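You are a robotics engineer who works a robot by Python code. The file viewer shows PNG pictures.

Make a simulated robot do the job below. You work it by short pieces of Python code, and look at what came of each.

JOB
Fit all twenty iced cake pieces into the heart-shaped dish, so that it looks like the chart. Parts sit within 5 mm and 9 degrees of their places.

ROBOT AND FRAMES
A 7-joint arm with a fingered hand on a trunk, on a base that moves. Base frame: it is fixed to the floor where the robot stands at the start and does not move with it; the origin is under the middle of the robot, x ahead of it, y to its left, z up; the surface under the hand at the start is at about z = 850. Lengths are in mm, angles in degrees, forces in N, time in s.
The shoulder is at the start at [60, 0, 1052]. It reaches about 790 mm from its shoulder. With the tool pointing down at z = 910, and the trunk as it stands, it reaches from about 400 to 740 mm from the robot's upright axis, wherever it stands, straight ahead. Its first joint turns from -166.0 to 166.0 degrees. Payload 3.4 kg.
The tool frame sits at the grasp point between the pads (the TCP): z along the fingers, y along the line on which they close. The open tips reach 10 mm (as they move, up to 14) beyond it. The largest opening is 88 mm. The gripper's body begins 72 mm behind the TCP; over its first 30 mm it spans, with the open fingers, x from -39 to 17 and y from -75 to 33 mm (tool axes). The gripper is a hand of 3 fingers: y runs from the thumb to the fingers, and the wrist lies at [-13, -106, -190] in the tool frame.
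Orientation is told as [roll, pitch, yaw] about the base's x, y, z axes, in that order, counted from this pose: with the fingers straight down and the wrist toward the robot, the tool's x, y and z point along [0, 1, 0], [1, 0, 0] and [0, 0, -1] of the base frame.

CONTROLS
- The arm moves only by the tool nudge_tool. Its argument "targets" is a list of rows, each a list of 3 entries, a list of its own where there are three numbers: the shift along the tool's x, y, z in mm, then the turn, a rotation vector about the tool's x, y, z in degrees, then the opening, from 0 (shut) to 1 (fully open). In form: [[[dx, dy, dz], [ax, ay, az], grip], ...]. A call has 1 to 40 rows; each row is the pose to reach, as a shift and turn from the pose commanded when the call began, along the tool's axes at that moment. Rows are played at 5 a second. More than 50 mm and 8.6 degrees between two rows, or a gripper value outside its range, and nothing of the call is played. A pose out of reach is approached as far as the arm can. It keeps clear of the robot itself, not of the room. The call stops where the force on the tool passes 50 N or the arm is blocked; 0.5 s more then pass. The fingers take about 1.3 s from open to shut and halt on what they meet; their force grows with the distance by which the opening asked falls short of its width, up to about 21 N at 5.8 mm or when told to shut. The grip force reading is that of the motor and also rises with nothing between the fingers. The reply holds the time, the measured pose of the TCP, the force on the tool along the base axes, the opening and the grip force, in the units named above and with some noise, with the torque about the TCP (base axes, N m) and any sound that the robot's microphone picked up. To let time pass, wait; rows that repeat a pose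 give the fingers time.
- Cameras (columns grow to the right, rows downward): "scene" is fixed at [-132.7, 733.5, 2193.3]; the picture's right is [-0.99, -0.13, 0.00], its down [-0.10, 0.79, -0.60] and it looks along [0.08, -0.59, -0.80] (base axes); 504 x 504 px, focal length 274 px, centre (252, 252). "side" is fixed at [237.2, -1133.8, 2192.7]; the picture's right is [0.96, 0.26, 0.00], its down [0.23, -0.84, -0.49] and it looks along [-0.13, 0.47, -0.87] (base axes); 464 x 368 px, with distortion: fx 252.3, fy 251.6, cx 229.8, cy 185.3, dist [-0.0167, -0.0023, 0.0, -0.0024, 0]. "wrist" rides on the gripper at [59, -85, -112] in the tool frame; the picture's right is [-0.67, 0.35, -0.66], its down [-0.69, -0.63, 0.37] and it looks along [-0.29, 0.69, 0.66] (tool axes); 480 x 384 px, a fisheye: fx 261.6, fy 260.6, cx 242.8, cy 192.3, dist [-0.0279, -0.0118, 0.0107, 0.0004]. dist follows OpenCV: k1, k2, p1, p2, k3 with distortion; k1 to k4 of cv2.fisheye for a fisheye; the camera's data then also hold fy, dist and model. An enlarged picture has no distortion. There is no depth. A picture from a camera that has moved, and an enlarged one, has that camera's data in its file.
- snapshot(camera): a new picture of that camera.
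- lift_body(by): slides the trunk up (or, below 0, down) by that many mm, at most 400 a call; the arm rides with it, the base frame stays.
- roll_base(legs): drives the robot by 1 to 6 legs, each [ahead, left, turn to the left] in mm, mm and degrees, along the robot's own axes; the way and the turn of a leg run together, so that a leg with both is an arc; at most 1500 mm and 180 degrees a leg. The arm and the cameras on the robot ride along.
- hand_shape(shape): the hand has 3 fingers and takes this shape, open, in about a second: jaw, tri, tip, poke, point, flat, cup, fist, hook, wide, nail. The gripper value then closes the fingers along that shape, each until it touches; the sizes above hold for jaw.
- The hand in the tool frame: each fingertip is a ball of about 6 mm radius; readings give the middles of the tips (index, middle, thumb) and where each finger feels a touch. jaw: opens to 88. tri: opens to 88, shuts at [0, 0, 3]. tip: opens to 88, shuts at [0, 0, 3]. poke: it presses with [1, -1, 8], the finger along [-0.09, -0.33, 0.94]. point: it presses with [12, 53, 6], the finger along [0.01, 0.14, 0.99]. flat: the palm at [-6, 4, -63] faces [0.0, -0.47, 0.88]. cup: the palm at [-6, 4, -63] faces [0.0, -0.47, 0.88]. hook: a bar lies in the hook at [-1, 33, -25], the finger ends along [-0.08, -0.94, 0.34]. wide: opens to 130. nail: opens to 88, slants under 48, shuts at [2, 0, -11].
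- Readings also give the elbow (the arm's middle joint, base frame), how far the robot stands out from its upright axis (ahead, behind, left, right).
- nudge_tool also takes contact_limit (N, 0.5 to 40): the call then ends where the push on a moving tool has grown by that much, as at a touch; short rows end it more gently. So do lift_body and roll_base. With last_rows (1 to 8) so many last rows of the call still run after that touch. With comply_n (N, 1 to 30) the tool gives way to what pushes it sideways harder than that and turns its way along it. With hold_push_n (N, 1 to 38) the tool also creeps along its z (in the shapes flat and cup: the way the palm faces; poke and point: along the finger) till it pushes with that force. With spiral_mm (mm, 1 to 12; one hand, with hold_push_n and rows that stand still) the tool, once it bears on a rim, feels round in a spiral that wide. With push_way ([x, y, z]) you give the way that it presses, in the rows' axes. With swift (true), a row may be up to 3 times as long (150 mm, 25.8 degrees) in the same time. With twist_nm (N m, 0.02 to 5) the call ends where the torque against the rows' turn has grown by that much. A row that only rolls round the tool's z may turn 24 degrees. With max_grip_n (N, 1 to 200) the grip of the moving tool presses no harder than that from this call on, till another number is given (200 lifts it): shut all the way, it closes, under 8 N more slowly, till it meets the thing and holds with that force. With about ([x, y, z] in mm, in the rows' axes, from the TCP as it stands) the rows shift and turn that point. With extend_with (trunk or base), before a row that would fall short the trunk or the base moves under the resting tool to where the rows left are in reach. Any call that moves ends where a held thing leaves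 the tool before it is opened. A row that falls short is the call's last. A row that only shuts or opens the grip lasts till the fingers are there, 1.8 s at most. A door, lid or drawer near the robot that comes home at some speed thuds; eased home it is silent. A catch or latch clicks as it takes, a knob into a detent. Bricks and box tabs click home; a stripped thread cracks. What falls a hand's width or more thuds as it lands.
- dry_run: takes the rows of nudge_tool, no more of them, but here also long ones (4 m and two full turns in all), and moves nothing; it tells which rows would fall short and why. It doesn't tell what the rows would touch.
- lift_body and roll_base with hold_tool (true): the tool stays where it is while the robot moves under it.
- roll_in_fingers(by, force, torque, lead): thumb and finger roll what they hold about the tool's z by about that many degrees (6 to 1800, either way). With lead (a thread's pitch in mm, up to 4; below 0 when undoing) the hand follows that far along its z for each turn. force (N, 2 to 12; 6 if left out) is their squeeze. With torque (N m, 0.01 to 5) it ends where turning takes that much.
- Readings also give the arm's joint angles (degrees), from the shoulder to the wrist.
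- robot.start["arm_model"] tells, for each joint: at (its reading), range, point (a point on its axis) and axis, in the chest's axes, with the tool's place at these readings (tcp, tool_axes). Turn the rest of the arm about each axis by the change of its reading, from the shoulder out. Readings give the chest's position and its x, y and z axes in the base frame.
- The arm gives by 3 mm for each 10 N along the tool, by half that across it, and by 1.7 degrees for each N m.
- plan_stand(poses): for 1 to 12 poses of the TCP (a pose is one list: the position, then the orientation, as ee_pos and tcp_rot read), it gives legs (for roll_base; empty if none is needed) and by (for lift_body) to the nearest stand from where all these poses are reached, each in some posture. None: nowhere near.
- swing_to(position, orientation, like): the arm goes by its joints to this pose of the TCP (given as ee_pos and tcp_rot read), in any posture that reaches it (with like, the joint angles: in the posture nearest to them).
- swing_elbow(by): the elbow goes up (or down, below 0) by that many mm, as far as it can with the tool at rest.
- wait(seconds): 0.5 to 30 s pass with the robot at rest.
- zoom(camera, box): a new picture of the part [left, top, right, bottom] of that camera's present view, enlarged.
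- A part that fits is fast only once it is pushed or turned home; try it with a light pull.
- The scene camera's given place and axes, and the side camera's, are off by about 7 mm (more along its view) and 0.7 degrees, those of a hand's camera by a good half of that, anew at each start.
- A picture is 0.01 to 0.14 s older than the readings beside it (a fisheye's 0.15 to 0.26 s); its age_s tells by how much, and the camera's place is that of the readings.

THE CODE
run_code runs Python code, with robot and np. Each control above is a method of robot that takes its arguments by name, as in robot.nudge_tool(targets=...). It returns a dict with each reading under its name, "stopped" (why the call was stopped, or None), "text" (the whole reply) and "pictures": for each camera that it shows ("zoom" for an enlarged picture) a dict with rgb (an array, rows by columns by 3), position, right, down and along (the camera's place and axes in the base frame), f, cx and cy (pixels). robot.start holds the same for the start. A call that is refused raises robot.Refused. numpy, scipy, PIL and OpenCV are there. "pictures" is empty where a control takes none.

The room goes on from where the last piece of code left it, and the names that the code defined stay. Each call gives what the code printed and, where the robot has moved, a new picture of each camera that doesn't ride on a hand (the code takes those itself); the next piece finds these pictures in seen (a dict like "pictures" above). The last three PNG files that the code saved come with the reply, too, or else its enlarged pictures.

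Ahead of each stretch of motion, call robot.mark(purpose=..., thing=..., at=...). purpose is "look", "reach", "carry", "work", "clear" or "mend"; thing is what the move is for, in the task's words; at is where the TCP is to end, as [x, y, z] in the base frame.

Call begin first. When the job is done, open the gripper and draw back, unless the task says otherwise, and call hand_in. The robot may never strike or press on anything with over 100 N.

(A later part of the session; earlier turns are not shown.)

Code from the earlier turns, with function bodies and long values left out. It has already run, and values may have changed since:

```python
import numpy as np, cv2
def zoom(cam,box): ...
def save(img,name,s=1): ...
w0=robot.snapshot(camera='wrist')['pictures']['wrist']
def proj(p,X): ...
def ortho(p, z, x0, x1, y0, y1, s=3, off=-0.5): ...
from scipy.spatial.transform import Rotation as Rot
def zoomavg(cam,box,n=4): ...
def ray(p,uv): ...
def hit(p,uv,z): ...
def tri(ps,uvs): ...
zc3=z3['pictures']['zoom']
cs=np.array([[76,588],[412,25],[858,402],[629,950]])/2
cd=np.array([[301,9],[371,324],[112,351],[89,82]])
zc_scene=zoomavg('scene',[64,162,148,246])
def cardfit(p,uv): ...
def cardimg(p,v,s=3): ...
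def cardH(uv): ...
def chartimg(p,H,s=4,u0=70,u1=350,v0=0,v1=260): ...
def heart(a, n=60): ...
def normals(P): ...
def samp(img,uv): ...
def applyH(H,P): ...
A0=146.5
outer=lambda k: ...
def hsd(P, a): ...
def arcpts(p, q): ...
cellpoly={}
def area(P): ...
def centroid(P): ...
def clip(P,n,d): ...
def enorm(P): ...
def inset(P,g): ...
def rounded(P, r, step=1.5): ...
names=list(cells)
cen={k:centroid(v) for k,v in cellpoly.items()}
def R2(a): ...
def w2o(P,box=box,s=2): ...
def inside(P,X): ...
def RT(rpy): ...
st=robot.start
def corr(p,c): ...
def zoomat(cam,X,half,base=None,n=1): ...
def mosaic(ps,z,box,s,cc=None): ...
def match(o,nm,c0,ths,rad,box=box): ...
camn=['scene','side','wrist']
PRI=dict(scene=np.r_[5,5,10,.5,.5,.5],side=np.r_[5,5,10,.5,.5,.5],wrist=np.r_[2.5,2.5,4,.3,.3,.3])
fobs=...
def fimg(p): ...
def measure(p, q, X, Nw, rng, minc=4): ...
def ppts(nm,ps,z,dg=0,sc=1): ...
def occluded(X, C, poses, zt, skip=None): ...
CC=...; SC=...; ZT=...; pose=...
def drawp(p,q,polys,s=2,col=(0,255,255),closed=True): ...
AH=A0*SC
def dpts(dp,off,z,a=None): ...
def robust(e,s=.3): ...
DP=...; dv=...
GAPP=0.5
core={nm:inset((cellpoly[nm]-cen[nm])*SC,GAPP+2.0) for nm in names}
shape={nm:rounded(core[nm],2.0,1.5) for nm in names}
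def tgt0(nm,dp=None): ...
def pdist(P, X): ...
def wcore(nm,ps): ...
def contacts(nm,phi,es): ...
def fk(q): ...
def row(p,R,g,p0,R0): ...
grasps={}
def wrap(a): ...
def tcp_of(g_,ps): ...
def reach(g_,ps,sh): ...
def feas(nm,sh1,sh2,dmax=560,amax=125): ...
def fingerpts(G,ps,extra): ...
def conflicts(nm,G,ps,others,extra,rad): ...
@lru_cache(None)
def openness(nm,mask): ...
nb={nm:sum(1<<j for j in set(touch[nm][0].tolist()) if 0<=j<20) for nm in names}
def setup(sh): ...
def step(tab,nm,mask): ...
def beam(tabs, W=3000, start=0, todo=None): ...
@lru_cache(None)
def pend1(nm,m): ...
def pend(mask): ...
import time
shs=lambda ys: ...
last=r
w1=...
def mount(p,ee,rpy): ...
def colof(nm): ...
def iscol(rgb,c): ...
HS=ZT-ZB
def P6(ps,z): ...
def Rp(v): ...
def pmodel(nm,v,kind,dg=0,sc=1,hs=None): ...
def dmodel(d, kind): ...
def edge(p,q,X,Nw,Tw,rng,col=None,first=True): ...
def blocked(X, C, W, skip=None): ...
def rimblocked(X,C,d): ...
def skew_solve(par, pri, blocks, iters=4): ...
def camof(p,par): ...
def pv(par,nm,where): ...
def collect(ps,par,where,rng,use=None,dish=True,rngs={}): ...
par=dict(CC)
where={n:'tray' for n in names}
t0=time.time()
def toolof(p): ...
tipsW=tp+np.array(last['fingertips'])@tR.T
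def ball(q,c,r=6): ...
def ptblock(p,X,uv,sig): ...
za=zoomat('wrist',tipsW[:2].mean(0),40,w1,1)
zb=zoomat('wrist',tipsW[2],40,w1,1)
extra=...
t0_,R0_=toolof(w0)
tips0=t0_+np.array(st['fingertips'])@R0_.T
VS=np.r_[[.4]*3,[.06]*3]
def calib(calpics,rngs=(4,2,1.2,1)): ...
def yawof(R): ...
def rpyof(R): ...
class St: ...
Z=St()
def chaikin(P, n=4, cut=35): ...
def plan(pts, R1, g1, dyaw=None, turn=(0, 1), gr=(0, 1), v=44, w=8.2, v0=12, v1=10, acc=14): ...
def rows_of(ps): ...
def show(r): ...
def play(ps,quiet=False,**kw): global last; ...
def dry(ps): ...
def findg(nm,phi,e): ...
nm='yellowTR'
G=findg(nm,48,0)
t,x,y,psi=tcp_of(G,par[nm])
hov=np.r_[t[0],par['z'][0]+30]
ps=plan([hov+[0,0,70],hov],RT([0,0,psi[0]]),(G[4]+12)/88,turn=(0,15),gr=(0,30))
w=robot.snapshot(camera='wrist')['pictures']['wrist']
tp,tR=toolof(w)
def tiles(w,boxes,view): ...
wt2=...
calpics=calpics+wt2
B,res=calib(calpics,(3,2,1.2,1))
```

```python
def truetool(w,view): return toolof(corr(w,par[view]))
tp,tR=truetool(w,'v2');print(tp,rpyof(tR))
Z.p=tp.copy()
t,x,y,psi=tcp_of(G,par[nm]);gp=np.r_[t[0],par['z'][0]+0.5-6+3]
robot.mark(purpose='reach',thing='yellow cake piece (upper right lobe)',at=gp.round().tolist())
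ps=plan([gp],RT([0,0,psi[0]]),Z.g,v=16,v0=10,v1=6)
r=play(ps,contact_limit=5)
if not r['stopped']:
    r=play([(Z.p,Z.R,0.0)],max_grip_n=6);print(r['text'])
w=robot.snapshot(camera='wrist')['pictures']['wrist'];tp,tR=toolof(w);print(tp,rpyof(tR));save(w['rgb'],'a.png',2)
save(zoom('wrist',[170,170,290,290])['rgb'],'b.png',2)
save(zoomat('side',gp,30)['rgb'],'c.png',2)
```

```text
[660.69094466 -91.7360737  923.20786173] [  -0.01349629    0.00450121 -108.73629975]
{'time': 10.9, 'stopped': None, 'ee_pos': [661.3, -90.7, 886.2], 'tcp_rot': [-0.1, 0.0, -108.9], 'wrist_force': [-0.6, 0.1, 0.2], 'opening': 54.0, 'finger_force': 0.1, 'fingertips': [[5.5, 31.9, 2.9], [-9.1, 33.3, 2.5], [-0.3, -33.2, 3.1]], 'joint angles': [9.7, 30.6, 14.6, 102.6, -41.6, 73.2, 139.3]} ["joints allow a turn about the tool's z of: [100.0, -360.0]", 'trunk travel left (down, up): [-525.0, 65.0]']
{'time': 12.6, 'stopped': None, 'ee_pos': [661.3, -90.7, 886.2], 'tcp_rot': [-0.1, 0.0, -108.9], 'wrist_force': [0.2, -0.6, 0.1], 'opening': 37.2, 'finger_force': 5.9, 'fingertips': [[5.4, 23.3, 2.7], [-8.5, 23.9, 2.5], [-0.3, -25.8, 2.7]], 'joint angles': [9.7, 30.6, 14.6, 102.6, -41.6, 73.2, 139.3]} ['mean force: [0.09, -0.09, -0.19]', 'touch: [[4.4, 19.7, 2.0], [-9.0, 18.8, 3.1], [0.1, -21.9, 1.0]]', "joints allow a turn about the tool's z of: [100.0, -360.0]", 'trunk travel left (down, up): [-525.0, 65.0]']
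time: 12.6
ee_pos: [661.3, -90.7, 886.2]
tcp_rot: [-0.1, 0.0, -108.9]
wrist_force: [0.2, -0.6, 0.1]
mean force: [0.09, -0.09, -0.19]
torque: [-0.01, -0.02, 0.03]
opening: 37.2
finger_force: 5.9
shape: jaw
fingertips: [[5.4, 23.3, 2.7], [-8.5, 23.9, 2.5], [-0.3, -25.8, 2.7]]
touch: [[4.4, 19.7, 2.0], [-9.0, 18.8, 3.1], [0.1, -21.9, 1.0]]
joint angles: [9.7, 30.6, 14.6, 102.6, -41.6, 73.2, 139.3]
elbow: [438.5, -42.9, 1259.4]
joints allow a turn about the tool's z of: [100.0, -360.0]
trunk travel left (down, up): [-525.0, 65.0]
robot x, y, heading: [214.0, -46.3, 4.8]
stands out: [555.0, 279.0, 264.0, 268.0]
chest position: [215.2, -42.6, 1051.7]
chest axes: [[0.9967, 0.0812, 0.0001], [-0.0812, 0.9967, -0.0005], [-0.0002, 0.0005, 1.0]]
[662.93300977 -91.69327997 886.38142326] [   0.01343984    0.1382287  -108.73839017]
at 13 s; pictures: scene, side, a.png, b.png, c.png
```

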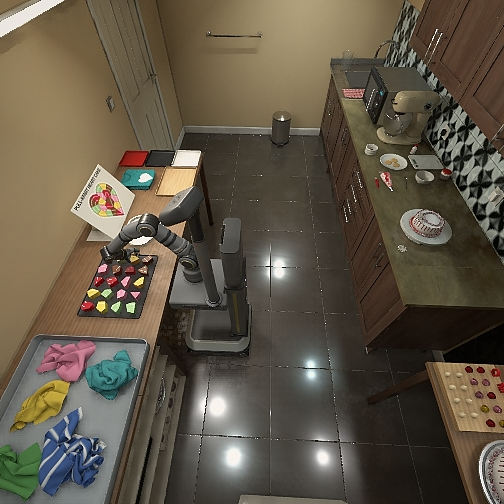

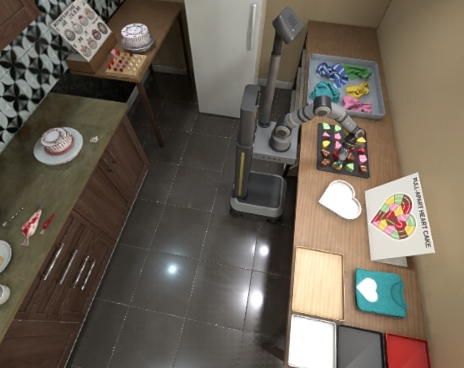

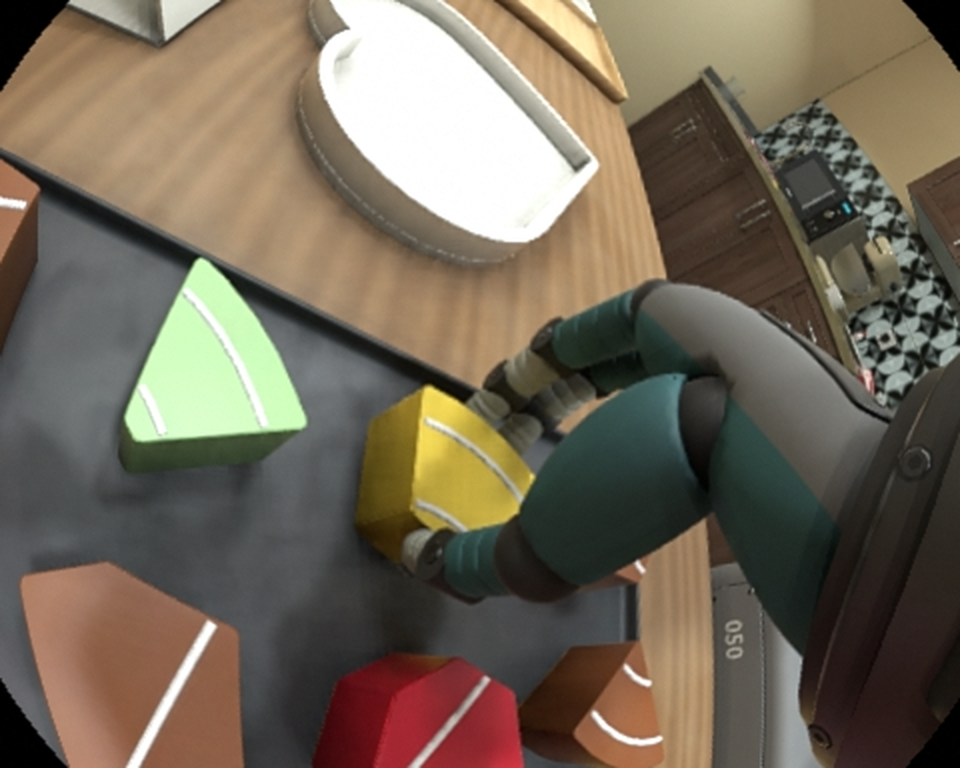

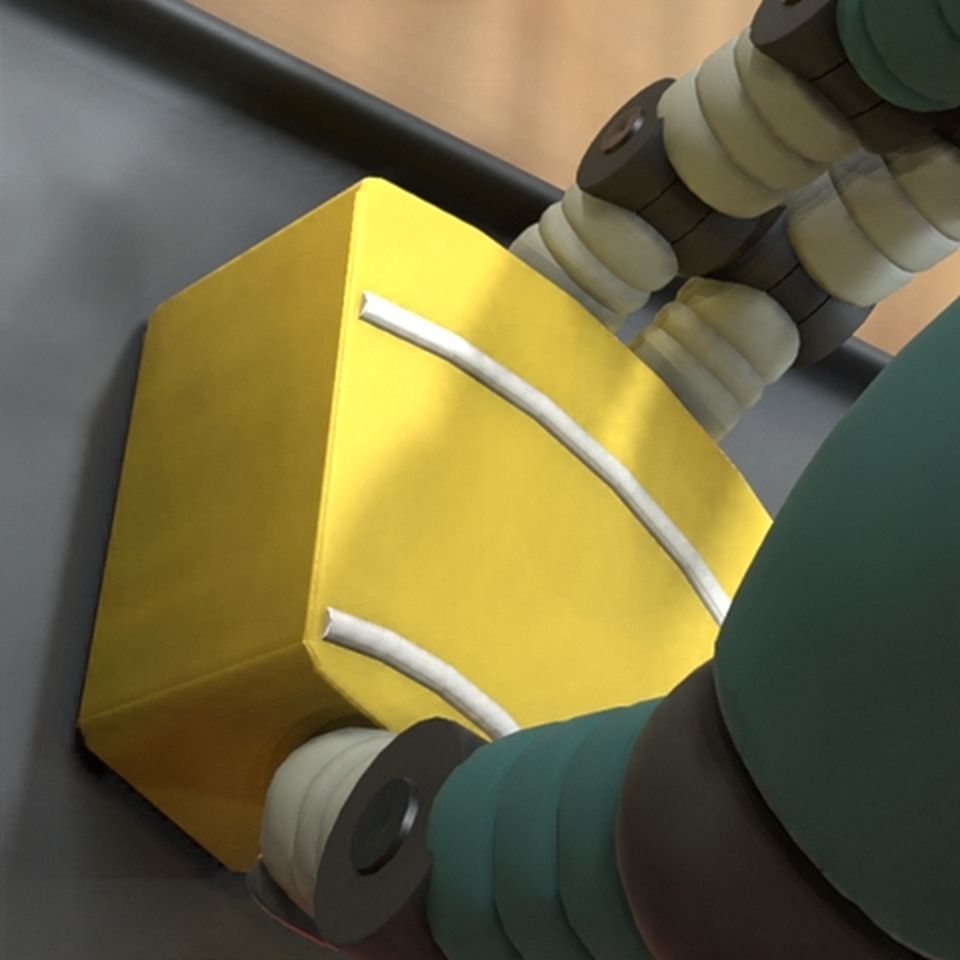

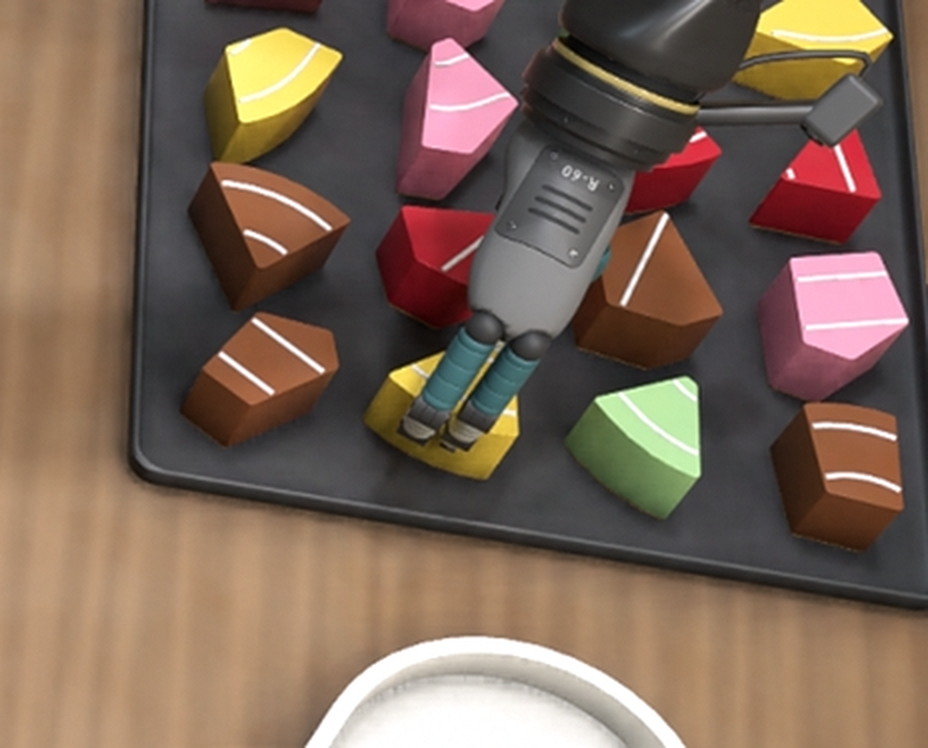

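```python
HAND=np.array([(215,268),(257,258),(266,232),(272,215),(250,195),(275,158),(330,138),(380,152),(440,200),(480,180),(480,384),(405,384),(402,325),(365,290),(352,258),(290,300),(240,302),(215,290)],np.float32)
def autotiles(w,pts,wts,view,nmax=8,sz=104):
    q=corr(w,par['wrist']);uv=proj(q,pts);ok=(uv[:,0]>3)&(uv[:,0]<477)&(uv[:,1]>3)&(uv[:,1]<381)&(np.hypot(uv[:,0]-243,uv[:,1]-192)<255)&((pts-q['position'])@q['along']>20)
    ok&=np.array([cv2.pointPolygonTest(HAND,(float(a),float(b)),False)<0 for a,b in uv]);uv=uv[ok];wts=wts[ok].copy();boxes=[]
    Ls,Ts=np.meshgrid(np.arange(0,480-sz+1,8),np.arange(0,384-sz+1,8));Ls=Ls.ravel();Ts=Ts.ravel()
    M=(uv[None,:,0]>Ls[:,None]+5)&(uv[None,:,0]<Ls[:,None]+sz-5)&(uv[None,:,1]>Ts[:,None]+5)&(uv[None,:,1]<Ts[:,None]+sz-5)
    for k in range(nmax):
        s=M@wts;i=np.argmax(s)
        if s[i]<6: break
        boxes.append((int(Ls[i]),int(Ts[i]),int(Ls[i]+sz),int(Ts[i]+sz)));wts[M[i]]=0
    return tiles(w,boxes,view)
def overlay(ps,B,res,name,n=4,s=1.6):
    ims=[]
    for p in ps[:n]:
        q=camof(p,par);sc=s*480/p['rgb'].shape[1];im=cv2.resize(p['rgb'],None,fx=sc,fy=sc,interpolation=cv2.INTER_CUBIC)
        for b,e in zip(B,res):
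            if b[0] is p:
                for uv,ee in zip(proj(q,b[2](par)[0][b[4]])*sc-.5,e): cv2.circle(im,tuple(np.int32(uv*16)),22,(0,90,255) if abs(ee)<.45 else (255,0,255),-1,cv2.LINE_AA,4)
        h=int(480*s);ims.append(np.pad(im,((0,max(0,h-im.shape[0])),(0,max(0,h-im.shape[1])),(0,0)))[:h,:h])
    while len(ims)%2: ims.append(ims[0]*0)
    save(np.vstack([np.hstack(ims[i:i+2]) for i in range(0,len(ims),2)]),name)
def T6(v): T=np.eye(4);T[:3,:3]=Rp(v);T[:3,3]=[v[0],v[1],v[3]];return T
def V6(T):
    R=T[:3,:3];z=R[:,2];ax=np.cross([0,0,1],z);s=np.linalg.norm(ax);rv=ax/max(s,1e-12)*np.arcsin(s);Rz=Rot.from_rotvec(-rv).as_matrix()@R
    return np.r_[T[0,3],T[1,3],np.degrees(np.arctan2(Rz[1,0],Rz[0,0])),T[2,3],np.degrees(rv[:2])]
def TT(p,R): T=np.eye(4);T[:3,:3]=R;T[:3,3]=p;return T
SD={}
def look(held=None,at=None,rad=150,fixed=True,rngs=(3.5,2,1,.8),hsig=(3,3,6,2,3,3),move={},nmax=8,dsig=.15,keep=False):
    global w,B,res,lp
    w=robot.snapshot(camera='wrist')['pictures']['wrist'];view='v%d'%Z.nv;Z.nv+=1
    tp,tR=toolof(w);at=tp if at is None else at
    if held: par[held]=V6(TT(tp,tR)@Z.inhand);where[held]='free'
    use=[n for n in names if np.linalg.norm(par[n][:2]-at[:2])<rad or n==held]
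    pts=[];wts=[]
    for n in use:
        for kind in (0,1):
            X=pmodel(n,pv(par,n,where[n]),kind)[0][::2];pts.append(X);d=np.linalg.norm(X[:,:2]-at[:2],axis=1)
            wts.append((20 if n==held else 1)*(.4 if kind else 1)*np.exp(-d/70)*2)
    X=dmodel(par['dish'],1)[0];pts.append(X);wts.append(3*np.exp(-np.linalg.norm(X[:,:2]-at[:2],axis=1)/120))
    lp=autotiles(w,np.vstack(pts),np.concatenate(wts),view,nmax)
    if fixed:
        c=np.r_[at[:2],890];lp=lp[:2]+[zoomat('side',c,38,n=2),zoomat('scene',c,42,n=2)]+lp[2:]
    pri={view:(np.zeros(6),np.r_[[.8]*3,[.12]*3])}
    if fixed:
        for p,k in ((lp[2],'ds'),(lp[3],'dc')): p['view']=k;par[k]=np.zeros(6);pri[k]=(np.zeros(6),np.r_[[.3]*3,[.003]*3])
    if held: pri[held]=(par[held].copy(),np.array(hsig,float))
    for n in use:
        if n!=held: pri[n]=(par[n].copy(),np.array(move.get(n,(.12,.12,.25)),float))
    pri['dish']=(par['dish'].copy(),np.r_[dsig,dsig,dsig/3,0,0,0,0])
    for rng in rngs:
        B=collect(lp,par,where,min(rng,2 if rng==rngs[0] else 1),use=use,rngs={n:rng for n in list(move)+[held]});res,sd=skew_solve(par,pri,B)
    SD.update(sd);Z.tp,Z.tR=truetool(w,view);Z.view=view;Z.w=w
    def stat(n):
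        es=[e for e,b in zip(res,B) if b[1][0]==n];e=np.concatenate(es) if es else np.zeros(0);return '%d pts, %d%% in'%(len(e),100*np.mean(np.abs(e)<.45) if len(e) else 0)
    print('tool',Z.tp.round(2),rpyof(Z.tR).round(2),'cmd',Z.p.round(2),rpyof(Z.R).round(2),'view',par[view].round(2),'dish',(par['dish']-pri['dish'][0])[:3].round(2),stat('dish'))
    if held:
        Z.inhand=np.linalg.inv(TT(Z.tp,Z.tR))@T6(par[held]);print(held,par[held].round(2),'chg',(par[held]-pri[held][0]).round(2),'sd',sd[held].round(2),stat(held))
    for n in use:
        if n!=held and (n in move or np.abs(par[n]-pri[n][0]).max()>.3): print('  ',n,(par[n]-pri[n][0]).round(2),sd[n].round(2),stat(n))
    overlay(lp,B,res,'a.png')
# bake the measured scale into the shapes
def rebake():
    global SC,AH,HS,core,shape,GAPP
    SC*=par['g'][1];GAPP=GAPP*par['g'][1]+par['g'][0];HS=par['g'][2];par['g']=np.array([0,1,HS]);AH=A0*SC
    core={nm:inset((cellpoly[nm]-cen[nm])*SC,GAPP+2.0) for nm in names};shape={nm:rounded(core[nm],2.0,1.5) for nm in names}
rebake();Z.nv=3
B,res=calib(calpics,(2,1.2,1))
Z.inhand=np.linalg.inv(TT(tp,tR))@T6(pv(par,nm,'tray'));p_before=par[nm].copy()
look(nm)
```

```text
{'scene': [-5.9, -1.97, 21.29, 0.32, -0.21, -0.41], 'side': [6.4, -0.62, 19.84, -0.09, -0.18, 0.32], 'wrist': [0.82, 1.08, 4.02, 0.1, -0.27, 0.14], 'z': [890.08, 892.81], 'g': [-0.008, 0.995, 31.147], 'dish': [581.35, -379.41, -66.81, 1.26, 8.43, 876.37, 858.56], 'v0': [0.52, -0.89, 1.29, -0.07, 0.02, 0.06], 'v1': [-0.98, 1.03, -0.71, 0.15, 0.05, -0.05], 'v2': [0.63, -0.15, -0.52, -0.09, -0.09, -0.01]}
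{'scene': [1.66, 1.2, 1.84, 0.02, 0.06, 0.08], 'side': [1.87, 1.27, 1.85, 0.03, 0.05, 0.08], 'wrist': [0.52, 0.45, 0.67, 0.07, 0.05, 0.07], 'z': [0.83, 5.0], 'dish': [0.63, 0.41, 0.1, 0.11, 0.11, 0.84, 0.84]}
scene 4085 0.151 0.396
side 3340 0.166 0.485
v0 7024 0.121 0.308
v1 4512 0.118 0.335
v2 1240 0.09 0.406
wrist 6 0.701 1.969
[[-1.7, 0.6], [-2.2, 0.3], [0.2, 0.8], [-0.7, 0.6], [-0.1, 1.0], [0.4, 1.7], [-4.7, -0.7], [-3.6, -1.1]]
tool [663.04 -91.94 888.58] [  -0.03    0.03 -108.74] cmd [662.19 -91.67 887.24] [   0.      0.   -108.87] view [ 1.11 -0.9  -1.41 -0.05 -0.11 -0.  ] dish [0.07 0.09 0.  ] 608 pts, 96% in
yellowTR [ 660.93  -93.09 -156.23  890.22    0.73    0.37] chg [0.19 1.06 0.64 0.14 0.73 0.37] sd [0.08 0.11 0.22 0.1  0.32 0.15] 296 pts, 86% in
at 13 s; pictures: a.png
```

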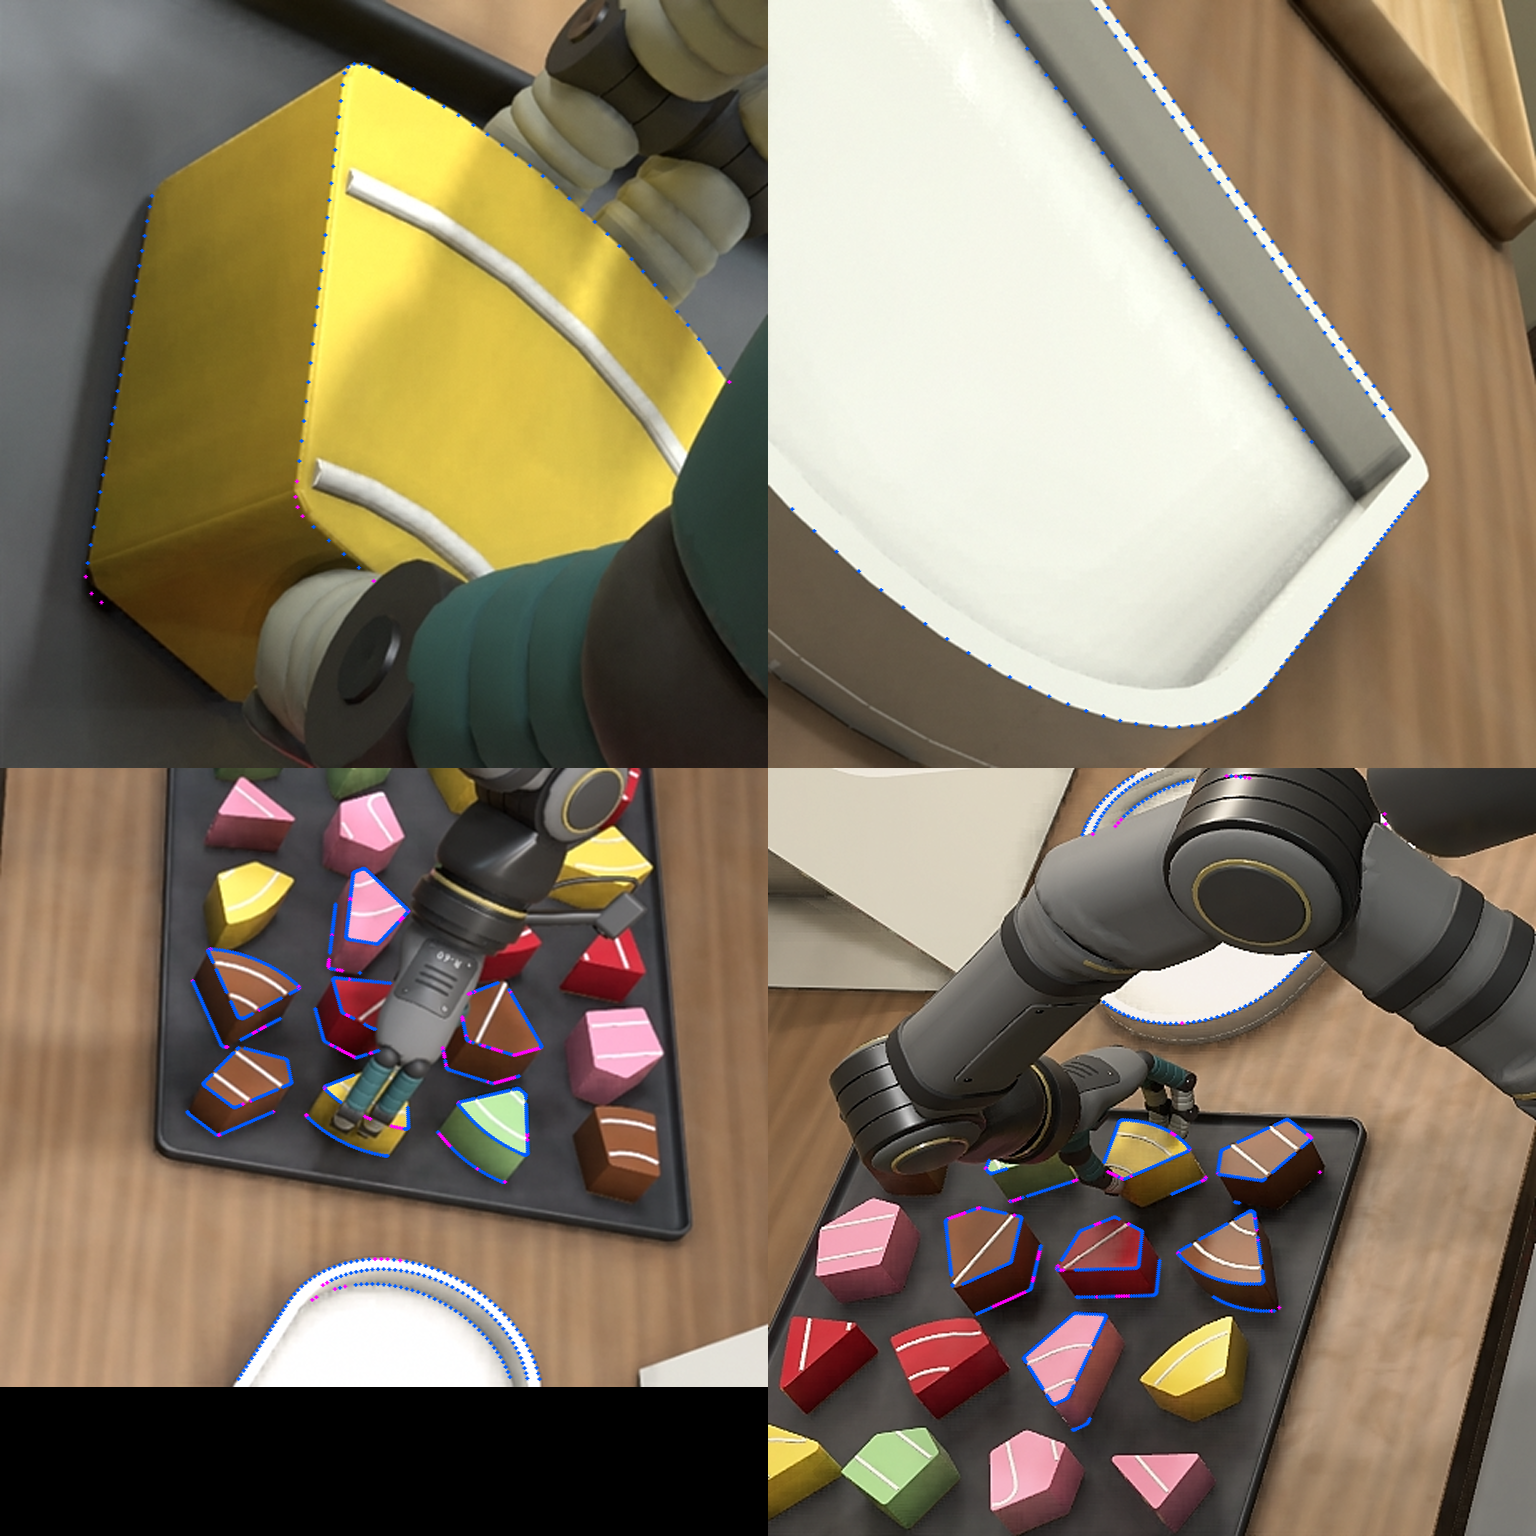

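```python
import inspect
def skew_solve(par,pri,blocks,iters=4):
    free=[k for k in par if k in pri];off={};n=0
    for k in free: off[k]=n;n+=len(par[k])
    for it in range(iters):
        A=np.zeros((n,n));b=np.zeros(n);res=[];cache={}
        for k in free:
            mu,sg=pri[k];w=1/np.maximum(np.broadcast_to(sg,len(par[k])),1e-5)**2;s=slice(off[k],off[k]+len(w));A[s,s]+=np.diag(w);b[s]+=w*(mu-par[k])
        for p,key,fun,pn,idx,m,sig in blocks:
            if key not in cache:
                X0=fun(par)[0];dX={}
                for k in pn:
                    if k in off:
                        dd=[]
                        for j in range(len(par[k])):
                            if np.broadcast_to(pri[k][1],len(par[k]))[j]==0: dd.append(0*X0);continue
                            pp=dict(par);pp[k]=par[k].copy();pp[k][j]+=1e-3;dd.append((fun(pp)[0]-X0)/1e-3)
                        dX[k]=np.array(dd)
                cache[key]=(X0,dX)
            X0,dX=cache[key];ck=(id(p),)
            if ck not in cache: cache[ck]=camof(p,par)
            q=cache[ck];R=np.array([q['right'],q['down'],q['along']]);Xc=(X0[idx]-q['position'])@R.T;e=(Xc*m).sum(1)
            me=m-Xc*(e/(Xc*Xc).sum(1))[:,None]
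            Jc=np.c_[-me,np.cross(Xc,me)*np.pi/180];mw=me@R;Js=[];ii=[]
            for k in (p['cam'],p.get('view')):
                if k in off: Js.append(Jc);ii+=range(off[k],off[k]+6)
            for k,d in dX.items(): Js.append((d[:,idx]*mw).sum(-1).T);ii+=range(off[k],off[k]+len(d))
            res.append(e)
            if not Js: continue
            J=np.hstack(Js);cs=[6,3,2,2][min(it+max(0,4-iters),3)];w=0.15/sig**2/(1+(e/(cs*sig))**2)**(1 if it<2 else 2)
            ii=np.array(ii);A[np.ix_(ii,ii)]+=J.T@(J*w[:,None]);b[ii]-=J.T@(w*e)
        dx=np.linalg.solve(A,b)
        for k in free: par[k]=par[k]+dx[off[k]:off[k]+len(par[k])]
    Cv=np.linalg.inv(A);return res,{k:np.sqrt(np.diag(Cv)[off[k]:off[k]+len(par[k])]) for k in free}
held_v=par[nm].copy();par[nm]=p_before.copy();where[nm]='tray'
v3=[p for p in lp if p['cam']=='wrist']
for p in v3: p['skip']={nm}
calpics=calpics+v3
def calib(calpics,rngs=(4,2,1.2,1),VS=np.r_[[.35]*3,[.06]*3]):
    pri={c:(np.zeros(6),PRI[c]) for c in camn}
    for p in calpics:
        if 'view' in p: pri[p['view']]=(np.zeros(6),VS*(2 if p['view']=='v1' else 1))
    for rng in rngs:
        for n in names: pri[n]=(par[n].copy(),5)
        pri['z']=(par['z'].copy(),5);pri['g']=(par['g'].copy(),[.5,.02,2]);pri['dish']=(par['dish'].copy(),5)
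        B=[b for b in collect(calpics,par,where,rng) if b[1][0] not in b[0].get('skip',())]+extra;res,sd=skew_solve(par,pri,B)
    print({k:par[k].round(3 if k=='g' else 2).tolist() for k in camn+['z','g','dish']+[k for k in pri if k[0]=='v']});print({k:sd[k].round(3).tolist() for k in camn+['z','g','dish']})
    for c in sorted(set(b[0].get('view',b[0]['cam']) for b in B)):
        e=np.concatenate([r for r,b in zip(res,B) if b[0].get('view',b[0]['cam'])==c]);print(c,len(e),np.median(np.abs(e)).round(3),np.percentile(np.abs(e),90).round(3))
    print([r.round(1).tolist() for r in res[-len(extra):]])
    return B,res
B,res=calib(calpics,(1.5,1.2,1));rebake();B,res=calib(calpics,(1.5,1));print(SC,GAPP,HS,AH)
```

```text
{'scene': [-4.87, -3.49, 17.79, 0.34, -0.23, -0.42], 'side': [4.58, -1.03, 16.93, -0.09, -0.2, 0.31], 'wrist': [2.68, 0.06, 2.62, 0.06, -0.31, 0.13], 'z': [891.51, 892.81], 'g': [0.026, 0.997, 31.22], 'dish': [580.87, -379.88, -66.83, 1.37, 8.53, 877.74, 859.91], 'v0': [-0.24, -0.13, 0.92, -0.02, 0.07, 0.05], 'v1': [-1.67, 1.64, -0.86, 0.2, 0.1, -0.06], 'v2': [0.08, 0.17, 0.07, -0.02, -0.06, -0.01], 'v3': [0.63, -0.45, -0.74, -0.01, -0.05, -0.03]}
{'scene': [1.793, 1.356, 1.987, 0.024, 0.065, 0.086], 'side': [1.937, 1.381, 2.004, 0.025, 0.057, 0.092], 'wrist': [0.934, 0.612, 0.967, 0.077, 0.051, 0.076], 'z': [1.377, 5.0], 'g': [0.028, 0.002, 0.042], 'dish': [0.62, 0.354, 0.109, 0.106, 0.104, 1.381, 1.384]}
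scene 4085 0.151 0.399
side 3338 0.171 0.489
v0 7027 0.123 0.313
v1 4511 0.124 0.338
v2 1242 0.09 0.387
v3 951 0.095 0.424
wrist 6 1.713 2.432
[[-0.6, 2.5], [-1.2, 2.2], [0.6, 2.3], [0.2, 0.9], [0.9, 1.1], [1.4, 1.8], [-3.6, -1.0], [-2.5, -1.2]]
{'scene': [-5.48, -4.04, 18.47, 0.35, -0.23, -0.42], 'side': [4.97, -1.49, 17.82, -0.1, -0.21, 0.3], 'wrist': [3.22, -0.13, 2.35, 0.06, -0.31, 0.13], 'z': [892.31, 892.81], 'g': [0.007, 0.999, 31.195], 'dish': [580.99, -379.53, -66.83, 1.52, 8.67, 878.54, 860.72], 'v0': [-0.28, -0.12, 1.0, -0.02, 0.08, 0.05], 'v1': [-1.77, 1.76, -0.89, 0.2, 0.11, -0.06], 'v2': [0.1, 0.16, 0.04, -0.02, -0.06, -0.0], 'v3': [0.69, -0.48, -0.79, -0.01, -0.05, -0.03]}
{'scene': [1.794, 1.375, 1.964, 0.024, 0.065, 0.086], 'side': [1.941, 1.359, 2.007, 0.025, 0.058, 0.093], 'wrist': [0.922, 0.582, 0.949, 0.077, 0.051, 0.076], 'z': [1.35, 5.0], 'g': [0.028, 0.002, 0.043], 'dish': [0.621, 0.357, 0.109, 0.108, 0.106, 1.354, 1.358]}
scene 4068 0.153 0.397
side 3335 0.173 0.489
v0 7005 0.123 0.312
v1 4494 0.125 0.338
v2 1233 0.091 0.395
v3 945 0.099 0.41
wrist 6 1.927 2.986
[[-0.4, 3.1], [-1.0, 2.8], [0.6, 2.8], [0.7, 0.6], [1.3, 0.9], [1.8, 1.6], [-3.3, -0.7], [-2.2, -1.0]]
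0.9353336611644414 0.4496042633126357 31.219647224525076 137.02638136059068
at 13 s; pictures: none, as the robot has not moved
```

```python
def dmodel(d,kind):
    a=d[7];P=HP1*a;N_=HN1;R=R2(d[2]);X=np.c_[(P+d[[3,4,3][kind]]*N_)@R.T+d[:2],np.full(len(P),d[[5,5,6][kind]])];N_=N_@R.T
    z=np.zeros((len(X),1));return X,np.c_[N_,z],np.c_[-N_[:,1],N_[:,0],z]
HP1=heart(138.,60);HN1=normals(HP1);ok=(np.linalg.norm(HP1,axis=1)>8)&(np.linalg.norm(HP1-[0,138*2**.5],axis=1)>12);HP1=HP1[ok]/138;HN1=HN1[ok]
SC=0.947;GAPP=0.55;par['g']=np.array([0,1,31.5]);rebake()
par.update({k:v.copy() for k,v in CC.items()});par.update({n:pose[n].copy() for n in names});par['z']=np.array([ZT,894]);par['dish']=np.r_[DP,dv]
for k in ('v0','v1','v2','v3'): par[k]=np.zeros(6)
def calib(calpics,rngs=(4,2,1.2,1),VS=np.r_[[.35]*3,[.06]*3],gs=.02):
    pri={c:(np.zeros(6),PRI[c]) for c in camn}
    for p in calpics:
        if 'view' in p: pri[p['view']]=(np.zeros(6),VS*(2 if p['view']=='v1' else 1))
    for rng in rngs:
        for n in names: pri[n]=(par[n].copy(),30)
        pri['z']=(par['z'].copy(),30);pri['g']=(par['g'].copy(),[1,gs,3]);pri['dish']=(par['dish'].copy(),30)
        B=[b for b in collect(calpics,par,where,rng) if b[1][0] not in b[0].get('skip',())]+extra;res,sd=skew_solve(par,pri,B)
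    print({k:par[k].round(3 if k=='g' else 2).tolist() for k in camn+['z','g','dish']+[k for k in pri if k[0]=='v']});print({k:sd[k].round(3).tolist() for k in camn+['z','g','dish']})
    for c in sorted(set(b[0].get('view',b[0]['cam']) for b in B)):
        e=np.concatenate([r for r,b in zip(res,B) if b[0].get('view',b[0]['cam'])==c]);print(c,len(e),np.median(np.abs(e)).round(3),np.percentile(np.abs(e),90).round(3))
    print([r.round(1).tolist() for r in res[-len(extra):]])
    return B,res
B,res=calib(calpics,(4,2,1.2,1,1))
Cc=np.array([tri([corr(zc_scene,par['scene']),corr(zc3,par['side'])],[a,b]) for a,b in zip(cs,cd)]);print(Cc.round(1),[round(np.linalg.norm(Cc[i]-Cc[(i+1)%4]),1) for i in range(4)])
print(par['dish'][7]/(SC*par['g'][1]))
```

```text
{'scene': [1.46, -0.84, 4.5, 0.29, -0.19, -0.44], 'side': [-0.47, 1.25, 1.15, -0.06, -0.16, 0.3], 'wrist': [0.46, -0.17, 1.69, 0.03, -0.31, 0.13], 'z': [888.7, 894.0], 'g': [-0.08, 0.999, 31.505], 'dish': [580.43, -383.62, -66.85, 0.48, 7.72, 874.88, 856.84, 140.2], 'v0': [0.38, -0.27, -0.04, -0.0, 0.02, 0.07], 'v1': [-0.25, 0.38, -0.5, 0.18, 0.01, -0.05], 'v2': [-0.17, 0.34, 0.39, -0.02, -0.01, -0.03], 'v3': [-0.03, -0.13, -0.19, -0.01, -0.03, -0.02]}
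{'scene': [2.043, 1.243, 2.345, 0.023, 0.069, 0.092], 'side': [2.087, 1.283, 2.504, 0.024, 0.06, 0.099], 'wrist': [0.438, 0.44, 0.656, 0.082, 0.053, 0.08], 'z': [0.69, 30.0], 'g': [0.028, 0.002, 0.052], 'dish': [0.654, 0.514, 0.115, 0.103, 0.097, 0.695, 0.701, 0.253]}
scene 4244 0.144 0.402
side 3531 0.155 0.469
v0 7171 0.124 0.313
v1 4760 0.113 0.326
v2 1415 0.077 0.384
v3 1126 0.067 0.408
wrist 6 0.35 0.641
[[-0.1, 0.5], [-0.8, 0.3], [0.4, 0.1], [-1.2, 1.8], [-0.4, 1.0], [0.2, 1.7], [-2.5, -2.0], [-1.7, -1.2]]
[[ 990.8 -215.5 1115.8]
 [1027.4 -633.5 1116.6]
 [ 876.3 -645.5  856.7]
 [ 839.5 -228.1  857.6]] [np.float64(419.6), np.float64(300.9), np.float64(419.0), np.float64(299.5)]
148.2097435248035
at 13 s; pictures: none, as the robot has not moved
```

```python
rebake();AH=par['dish'][7];ZT=par['z'][0];par['z'][1]=par['dish'][6]+35
print(SC,GAPP,HS)
grown={n:rounded(core[n],8.0,0.7) for n in names}
def tgt0(n,dp=None):
    d=par['dish'];return np.r_[R2(d[2])@(cen[n]*SC+[0,1.4])+d[:2],d[2]]
def wallgap(X):
    d=par['dish'];return d[3]-hsd((X-d[:2])@R2(d[2]),d[7])
NB={n:[names[j] for j in range(20) if nb[n]>>j&1] for n in names}
def gaps(n,ps,o,po):
    a,b=wcore(n,ps),wcore(o,po);return np.r_[pdist(b,a),pdist(a,b)]-4
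placed=[];LAY={n:tgt0(n) for n in names}
def layout(cur,order=None,snug=True):
    todo=[n for n in names if n not in placed];ix={n:i for i,n in enumerate(todo)};T={n:tgt0(n) for n in todo}
    prs=[(n,o) for n in todo for o in NB[n] if o in placed or ix[o]>ix[n]]
    def wt(n,o): return .45 if snug and n==cur and (o=='wall' or o in placed) else (.6 if o=='wall' else 1)
    def parts(v):
        P={n:v[3*i:3*i+3] for n,i in ix.items()};P.update({n:par[n][:3] for n in placed});return P
    def soft(g): return np.exp(-np.clip(np.atleast_1d(g),-3,30)/.7)
    def rp(P,n,o):
        if o=='wall':
            g=wallgap(wcore(n,P[n]))-2;g=g[wsel[n]];return wt(n,o)*soft(g)*np.sqrt(2/max(2,len(g)))
        return wt(n,o)*soft(gaps(n,P[n],o,P[o])[psel[n,o]])
    T0_={n:tgt0(n) for n in names};psel={(n,o):np.argsort(gaps(n,T0_[n],o,T0_[o]))[:3] for n,o in prs};wsel={n:np.where(wallgap(wcore(n,T0_[n]))-2<3.5)[0] for n in todo}
    prs+=[(n,'wall') for n in todo if len(wsel[n])]
    v=np.concatenate([LAY[n] for n in todo]);v0=np.concatenate([T[n] for n in todo]);wp=np.tile([.035,.035,.03],len(todo))
    for it in range(8):
        P=parts(v);A=np.diag(wp**2+.004);b=-wp**2*(v-v0)
        for n,o in prs:
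            r=rp(P,n,o);ii=[];J=[]
            for k in (n,o):
                if k in ix:
                    for j in range(3):
                        Q=dict(P);Q[k]=P[k].copy();Q[k][j]+=1e-3;J.append((rp(Q,n,o)-r)/1e-3);ii.append(3*ix[k]+j)
            J=np.array(J).T;A[np.ix_(ii,ii)]+=2*J.T@J;b[ii]-=J.T@r
        v=v+np.linalg.solve(A,b)
    P=parts(v);LAY.update({n:P[n].copy() for n in todo})
    gm={(n,o):(wallgap(wcore(n,P[n])).min()-2 if o=='wall' else gaps(n,P[n],o,P[o]).min()) for n,o in prs}
    print('target',cur,LAY[cur].round(2),'off nominal',(LAY[cur]-T[cur]).round(2),{o:round(float(g),2) for (n,o),g in gm.items() if n==cur and (o=='wall' or o in placed)},'| all: min %.2f med %.2f'%(min(gm.values()),np.median(list(gm.values()))),'max off %.1f'%max(np.linalg.norm((LAY[n]-T[n])[:2]) for n in todo))
    return LAY[cur]
def clearance(n,ps):
    return min([wallgap(wcore(n,ps)).min()-2]+[gaps(n,ps,o,par[o]).min() for o in placed if o!=n and np.linalg.norm(par[o][:2]-ps[:2])<90])
def entry(n,ps,rmax=2.5):
    best=(-9,None)
    for r_ in np.arange(0,rmax+.01,.25):
        for a in (np.arange(0,360,15) if r_ else [0]):
            q=ps+np.r_[R2(a)@[r_,0],0];c=min(clearance(n,q),2.2)-.12*r_
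            if c>best[0]: best=(c,q)
    return best[1]
def toolfor(ps,ztop,level=1.0):
    # tool pose that puts the held piece at ps with its top at ztop
    T=T6(np.r_[ps[:3],ztop,0,0])@np.linalg.inv(Z.inhand);return T[:3,3],T[:3,:3]
tp,tR=truetool(w,'v3');Z.inhand=np.linalg.inv(TT(tp,tR))@T6(pv(par,nm,'tray'))
look(nm)
t0=time.time();tg=layout(nm);en=entry(nm,tg);print(en-tg,clearance(nm,en),time.time()-t0)
hp,hR=toolfor(en,par['dish'][5]+36+10)
Z.p=Z.tp.copy()
ps=plan([Z.p+[0,0,62],np.r_[hp[:2],Z.p[2]+62],hp],hR,0.0,turn=(42,8),v0=8)
print(len(ps),hp,rpyof(hR),dry(ps))
```

```text
0.9459482922202745 0.469789044703773 31.50511998678464
Traceback (most recent call last):
  File "code31", line 53, in <module>
    look(nm)
    ~~~~^^^^
  File "code28", line 51, in look
    B=collect(lp,par,where,min(rng,2 if rng==rngs[0] else 1),use=use,rngs={n:rng for n in list(move)+[held]});res,sd=skew_solve(par,pri,B)
                                                                                                                     ~~~~~~~~~~^^^^^^^^^^^
  File "code29", line 8, in skew_solve
    mu,sg=pri[k];w=1/np.maximum(np.broadcast_to(sg,len(par[k])),1e-5)**2;s=slice(off[k],off[k]+len(w));A[s,s]+=np.diag(w);b[s]+=w*(mu-par[k])
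                                ~~~~~~~~~~~~~~~^^^^^^^^^^^^^^^^
ValueError: operands could not be broadcast together with remapped shapes [original->remapped]: (7,)  and requested shape (8,)
at 13 s; pictures: 145_zoom.png, 146_zoom.png, 147_zoom.png
```

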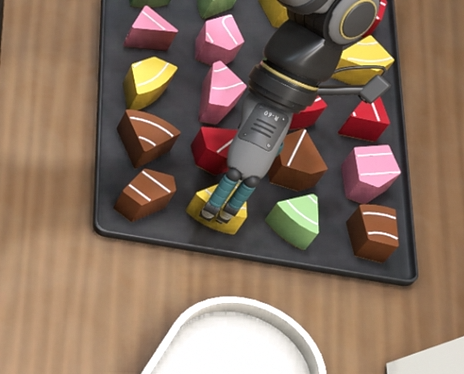

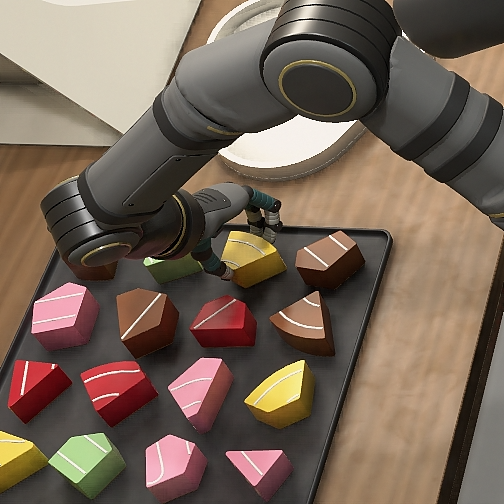

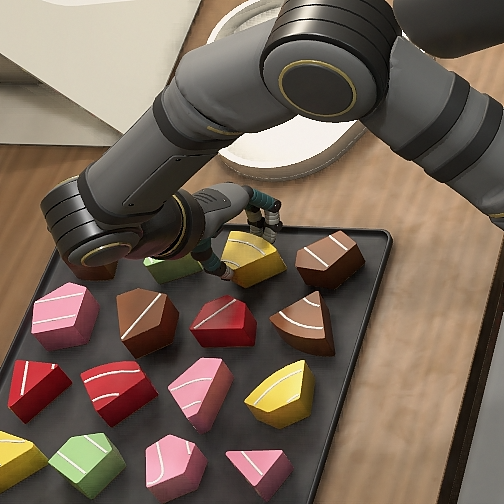

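```python
def look(held=None,at=None,rad=150,fixed=True,rngs=(3.5,2,1,.8),hsig=(3,3,6,2,3,3),move={},nmax=8,dsig=.15,zsig=0,quiet=False):
    global w,B,res,lp
    w=robot.snapshot(camera='wrist')['pictures']['wrist'];view='v%d'%Z.nv;Z.nv+=1
    tp,tR=toolof(w);at=tp if at is None else at
    if held: par[held]=V6(TT(tp,tR)@Z.inhand);where[held]='free'
    use=[n for n in names if np.linalg.norm(par[n][:2]-at[:2])<rad or n==held]
    pts=[];wts=[]
    for n in use:
        for kind in (0,1):
            X=pmodel(n,pv(par,n,where[n]),kind)[0][::2];pts.append(X);d=np.linalg.norm(X[:,:2]-at[:2],axis=1)
            wts.append((20 if n==held else 4 if n in move else 1)*(.4 if kind else 1)*np.exp(-d/70)*2)
    X=dmodel(par['dish'],1)[0];pts.append(X);wts.append(2*np.exp(-np.linalg.norm(X[:,:2]-at[:2],axis=1)/120))
    lp=autotiles(w,np.vstack(pts),np.concatenate(wts),view,nmax)
    pri={view:(np.zeros(6),np.r_[[.7]*3,[.1]*3])}
    if fixed:
        c=np.r_[at[:2],890];fx=[zoomat('side',c,38,n=2),zoomat('scene',c,42,n=2)];lp=lp[:2]+fx+lp[2:]
        for p,k in zip(fx,('ds','dc')): p['view']=k;par[k]=np.zeros(6);pri[k]=(np.zeros(6),np.r_[[.2]*3,[.003]*3])
    if held: pri[held]=(par[held].copy(),np.array(hsig,float))
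    for n in use:
        if n!=held: pri[n]=(par[n].copy(),np.array(move.get(n,(.12,.12,.25) if where[n]!='free' else (.12,.12,.25,.2,.4,.4)),float))
    pri['dish']=(par['dish'].copy(),np.r_[dsig,dsig,dsig/3,0,0,0,0,0])
    if zsig: pri['z']=(par['z'].copy(),np.r_[0,zsig])
    for rng in rngs:
        B=collect(lp,par,where,min(rng,2 if rng==rngs[0] else 1),use=use,rngs={n:rng for n in list(move)+[held]});res,sd=skew_solve(par,pri,B)
    SD.update(sd);Z.tp,Z.tR=truetool(w,view);Z.view=view;Z.w=w
    def stat(n):
        es=[e for e,b in zip(res,B) if b[1][0]==n];e=np.concatenate(es) if es else np.zeros(0);Z.q[n]=(len(e),np.mean(np.abs(e)<.45) if len(e) else 0);return '%d pts, %d%% in'%(len(e),100*Z.q[n][1])
    print('tool',Z.tp.round(2),rpyof(Z.tR).round(2),'cmd',Z.p.round(2),rpyof(Z.R).round(2),'view',par[view].round(2),'dish',(par['dish']-pri['dish'][0])[:3].round(2),stat('dish'))
    if held:
        Z.inhand=np.linalg.inv(TT(Z.tp,Z.tR))@T6(par[held]);print(' ',held,par[held].round(2),'chg',(par[held]-pri[held][0]).round(2),'sd',sd[held].round(2),stat(held))
    for n in use:
        if n!=held and (n in move or np.abs(par[n]-pri[n][0]).max()>.3): print('  ',n,par[n].round(2),'chg',(par[n]-pri[n][0]).round(2),'sd',sd[n].round(2),stat(n))
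    overlay(lp,B,res,'a.png')
Z.q={}
look(nm)
t0=time.time();tg=layout(nm);en=entry(nm,tg);print(en-tg,clearance(nm,en),time.time()-t0)
hp,hR=toolfor(en,par['dish'][5]+36+10)
Z.p=Z.tp.copy()
ps=plan([Z.p+[0,0,62],np.r_[hp[:2],Z.p[2]+62],hp],hR,0.0,turn=(42,8),v0=8)
print(len(ps),hp,rpyof(hR),dry(ps))
```

```text
tool [663.08 -91.71 886.52] [  -0.01    0.08 -108.75] cmd [662.19 -91.67 887.24] [   0.      0.   -108.87] view [-0.16 -0.08 -0.17 -0.02 -0.06 -0.01] dish [0.05 0.09 0.  ] 911 pts, 96% in
  yellowTR [ 661.98  -93.43 -156.23  888.84    0.89    0.35] chg [0.3  1.06 0.62 0.35 0.85 0.36] sd [0.08 0.11 0.23 0.1  0.31 0.16] 293 pts, 85% in
target yellowTR [ 785.92 -385.75  -66.73] off nominal [ 1.52 -0.69  0.12] {'wall': 0.71} | all: min 0.71 med 1.46 max off 1.7
[-1.51554446  0.875       0.        ] 2.266973727595964 1.0250904560089111
14 [ 782.72612233 -383.74540044  918.54111733] [  0.60426622  -0.64946369 -19.25360099] every row is in reach
at 13 s; pictures: scene, side, a.png
```

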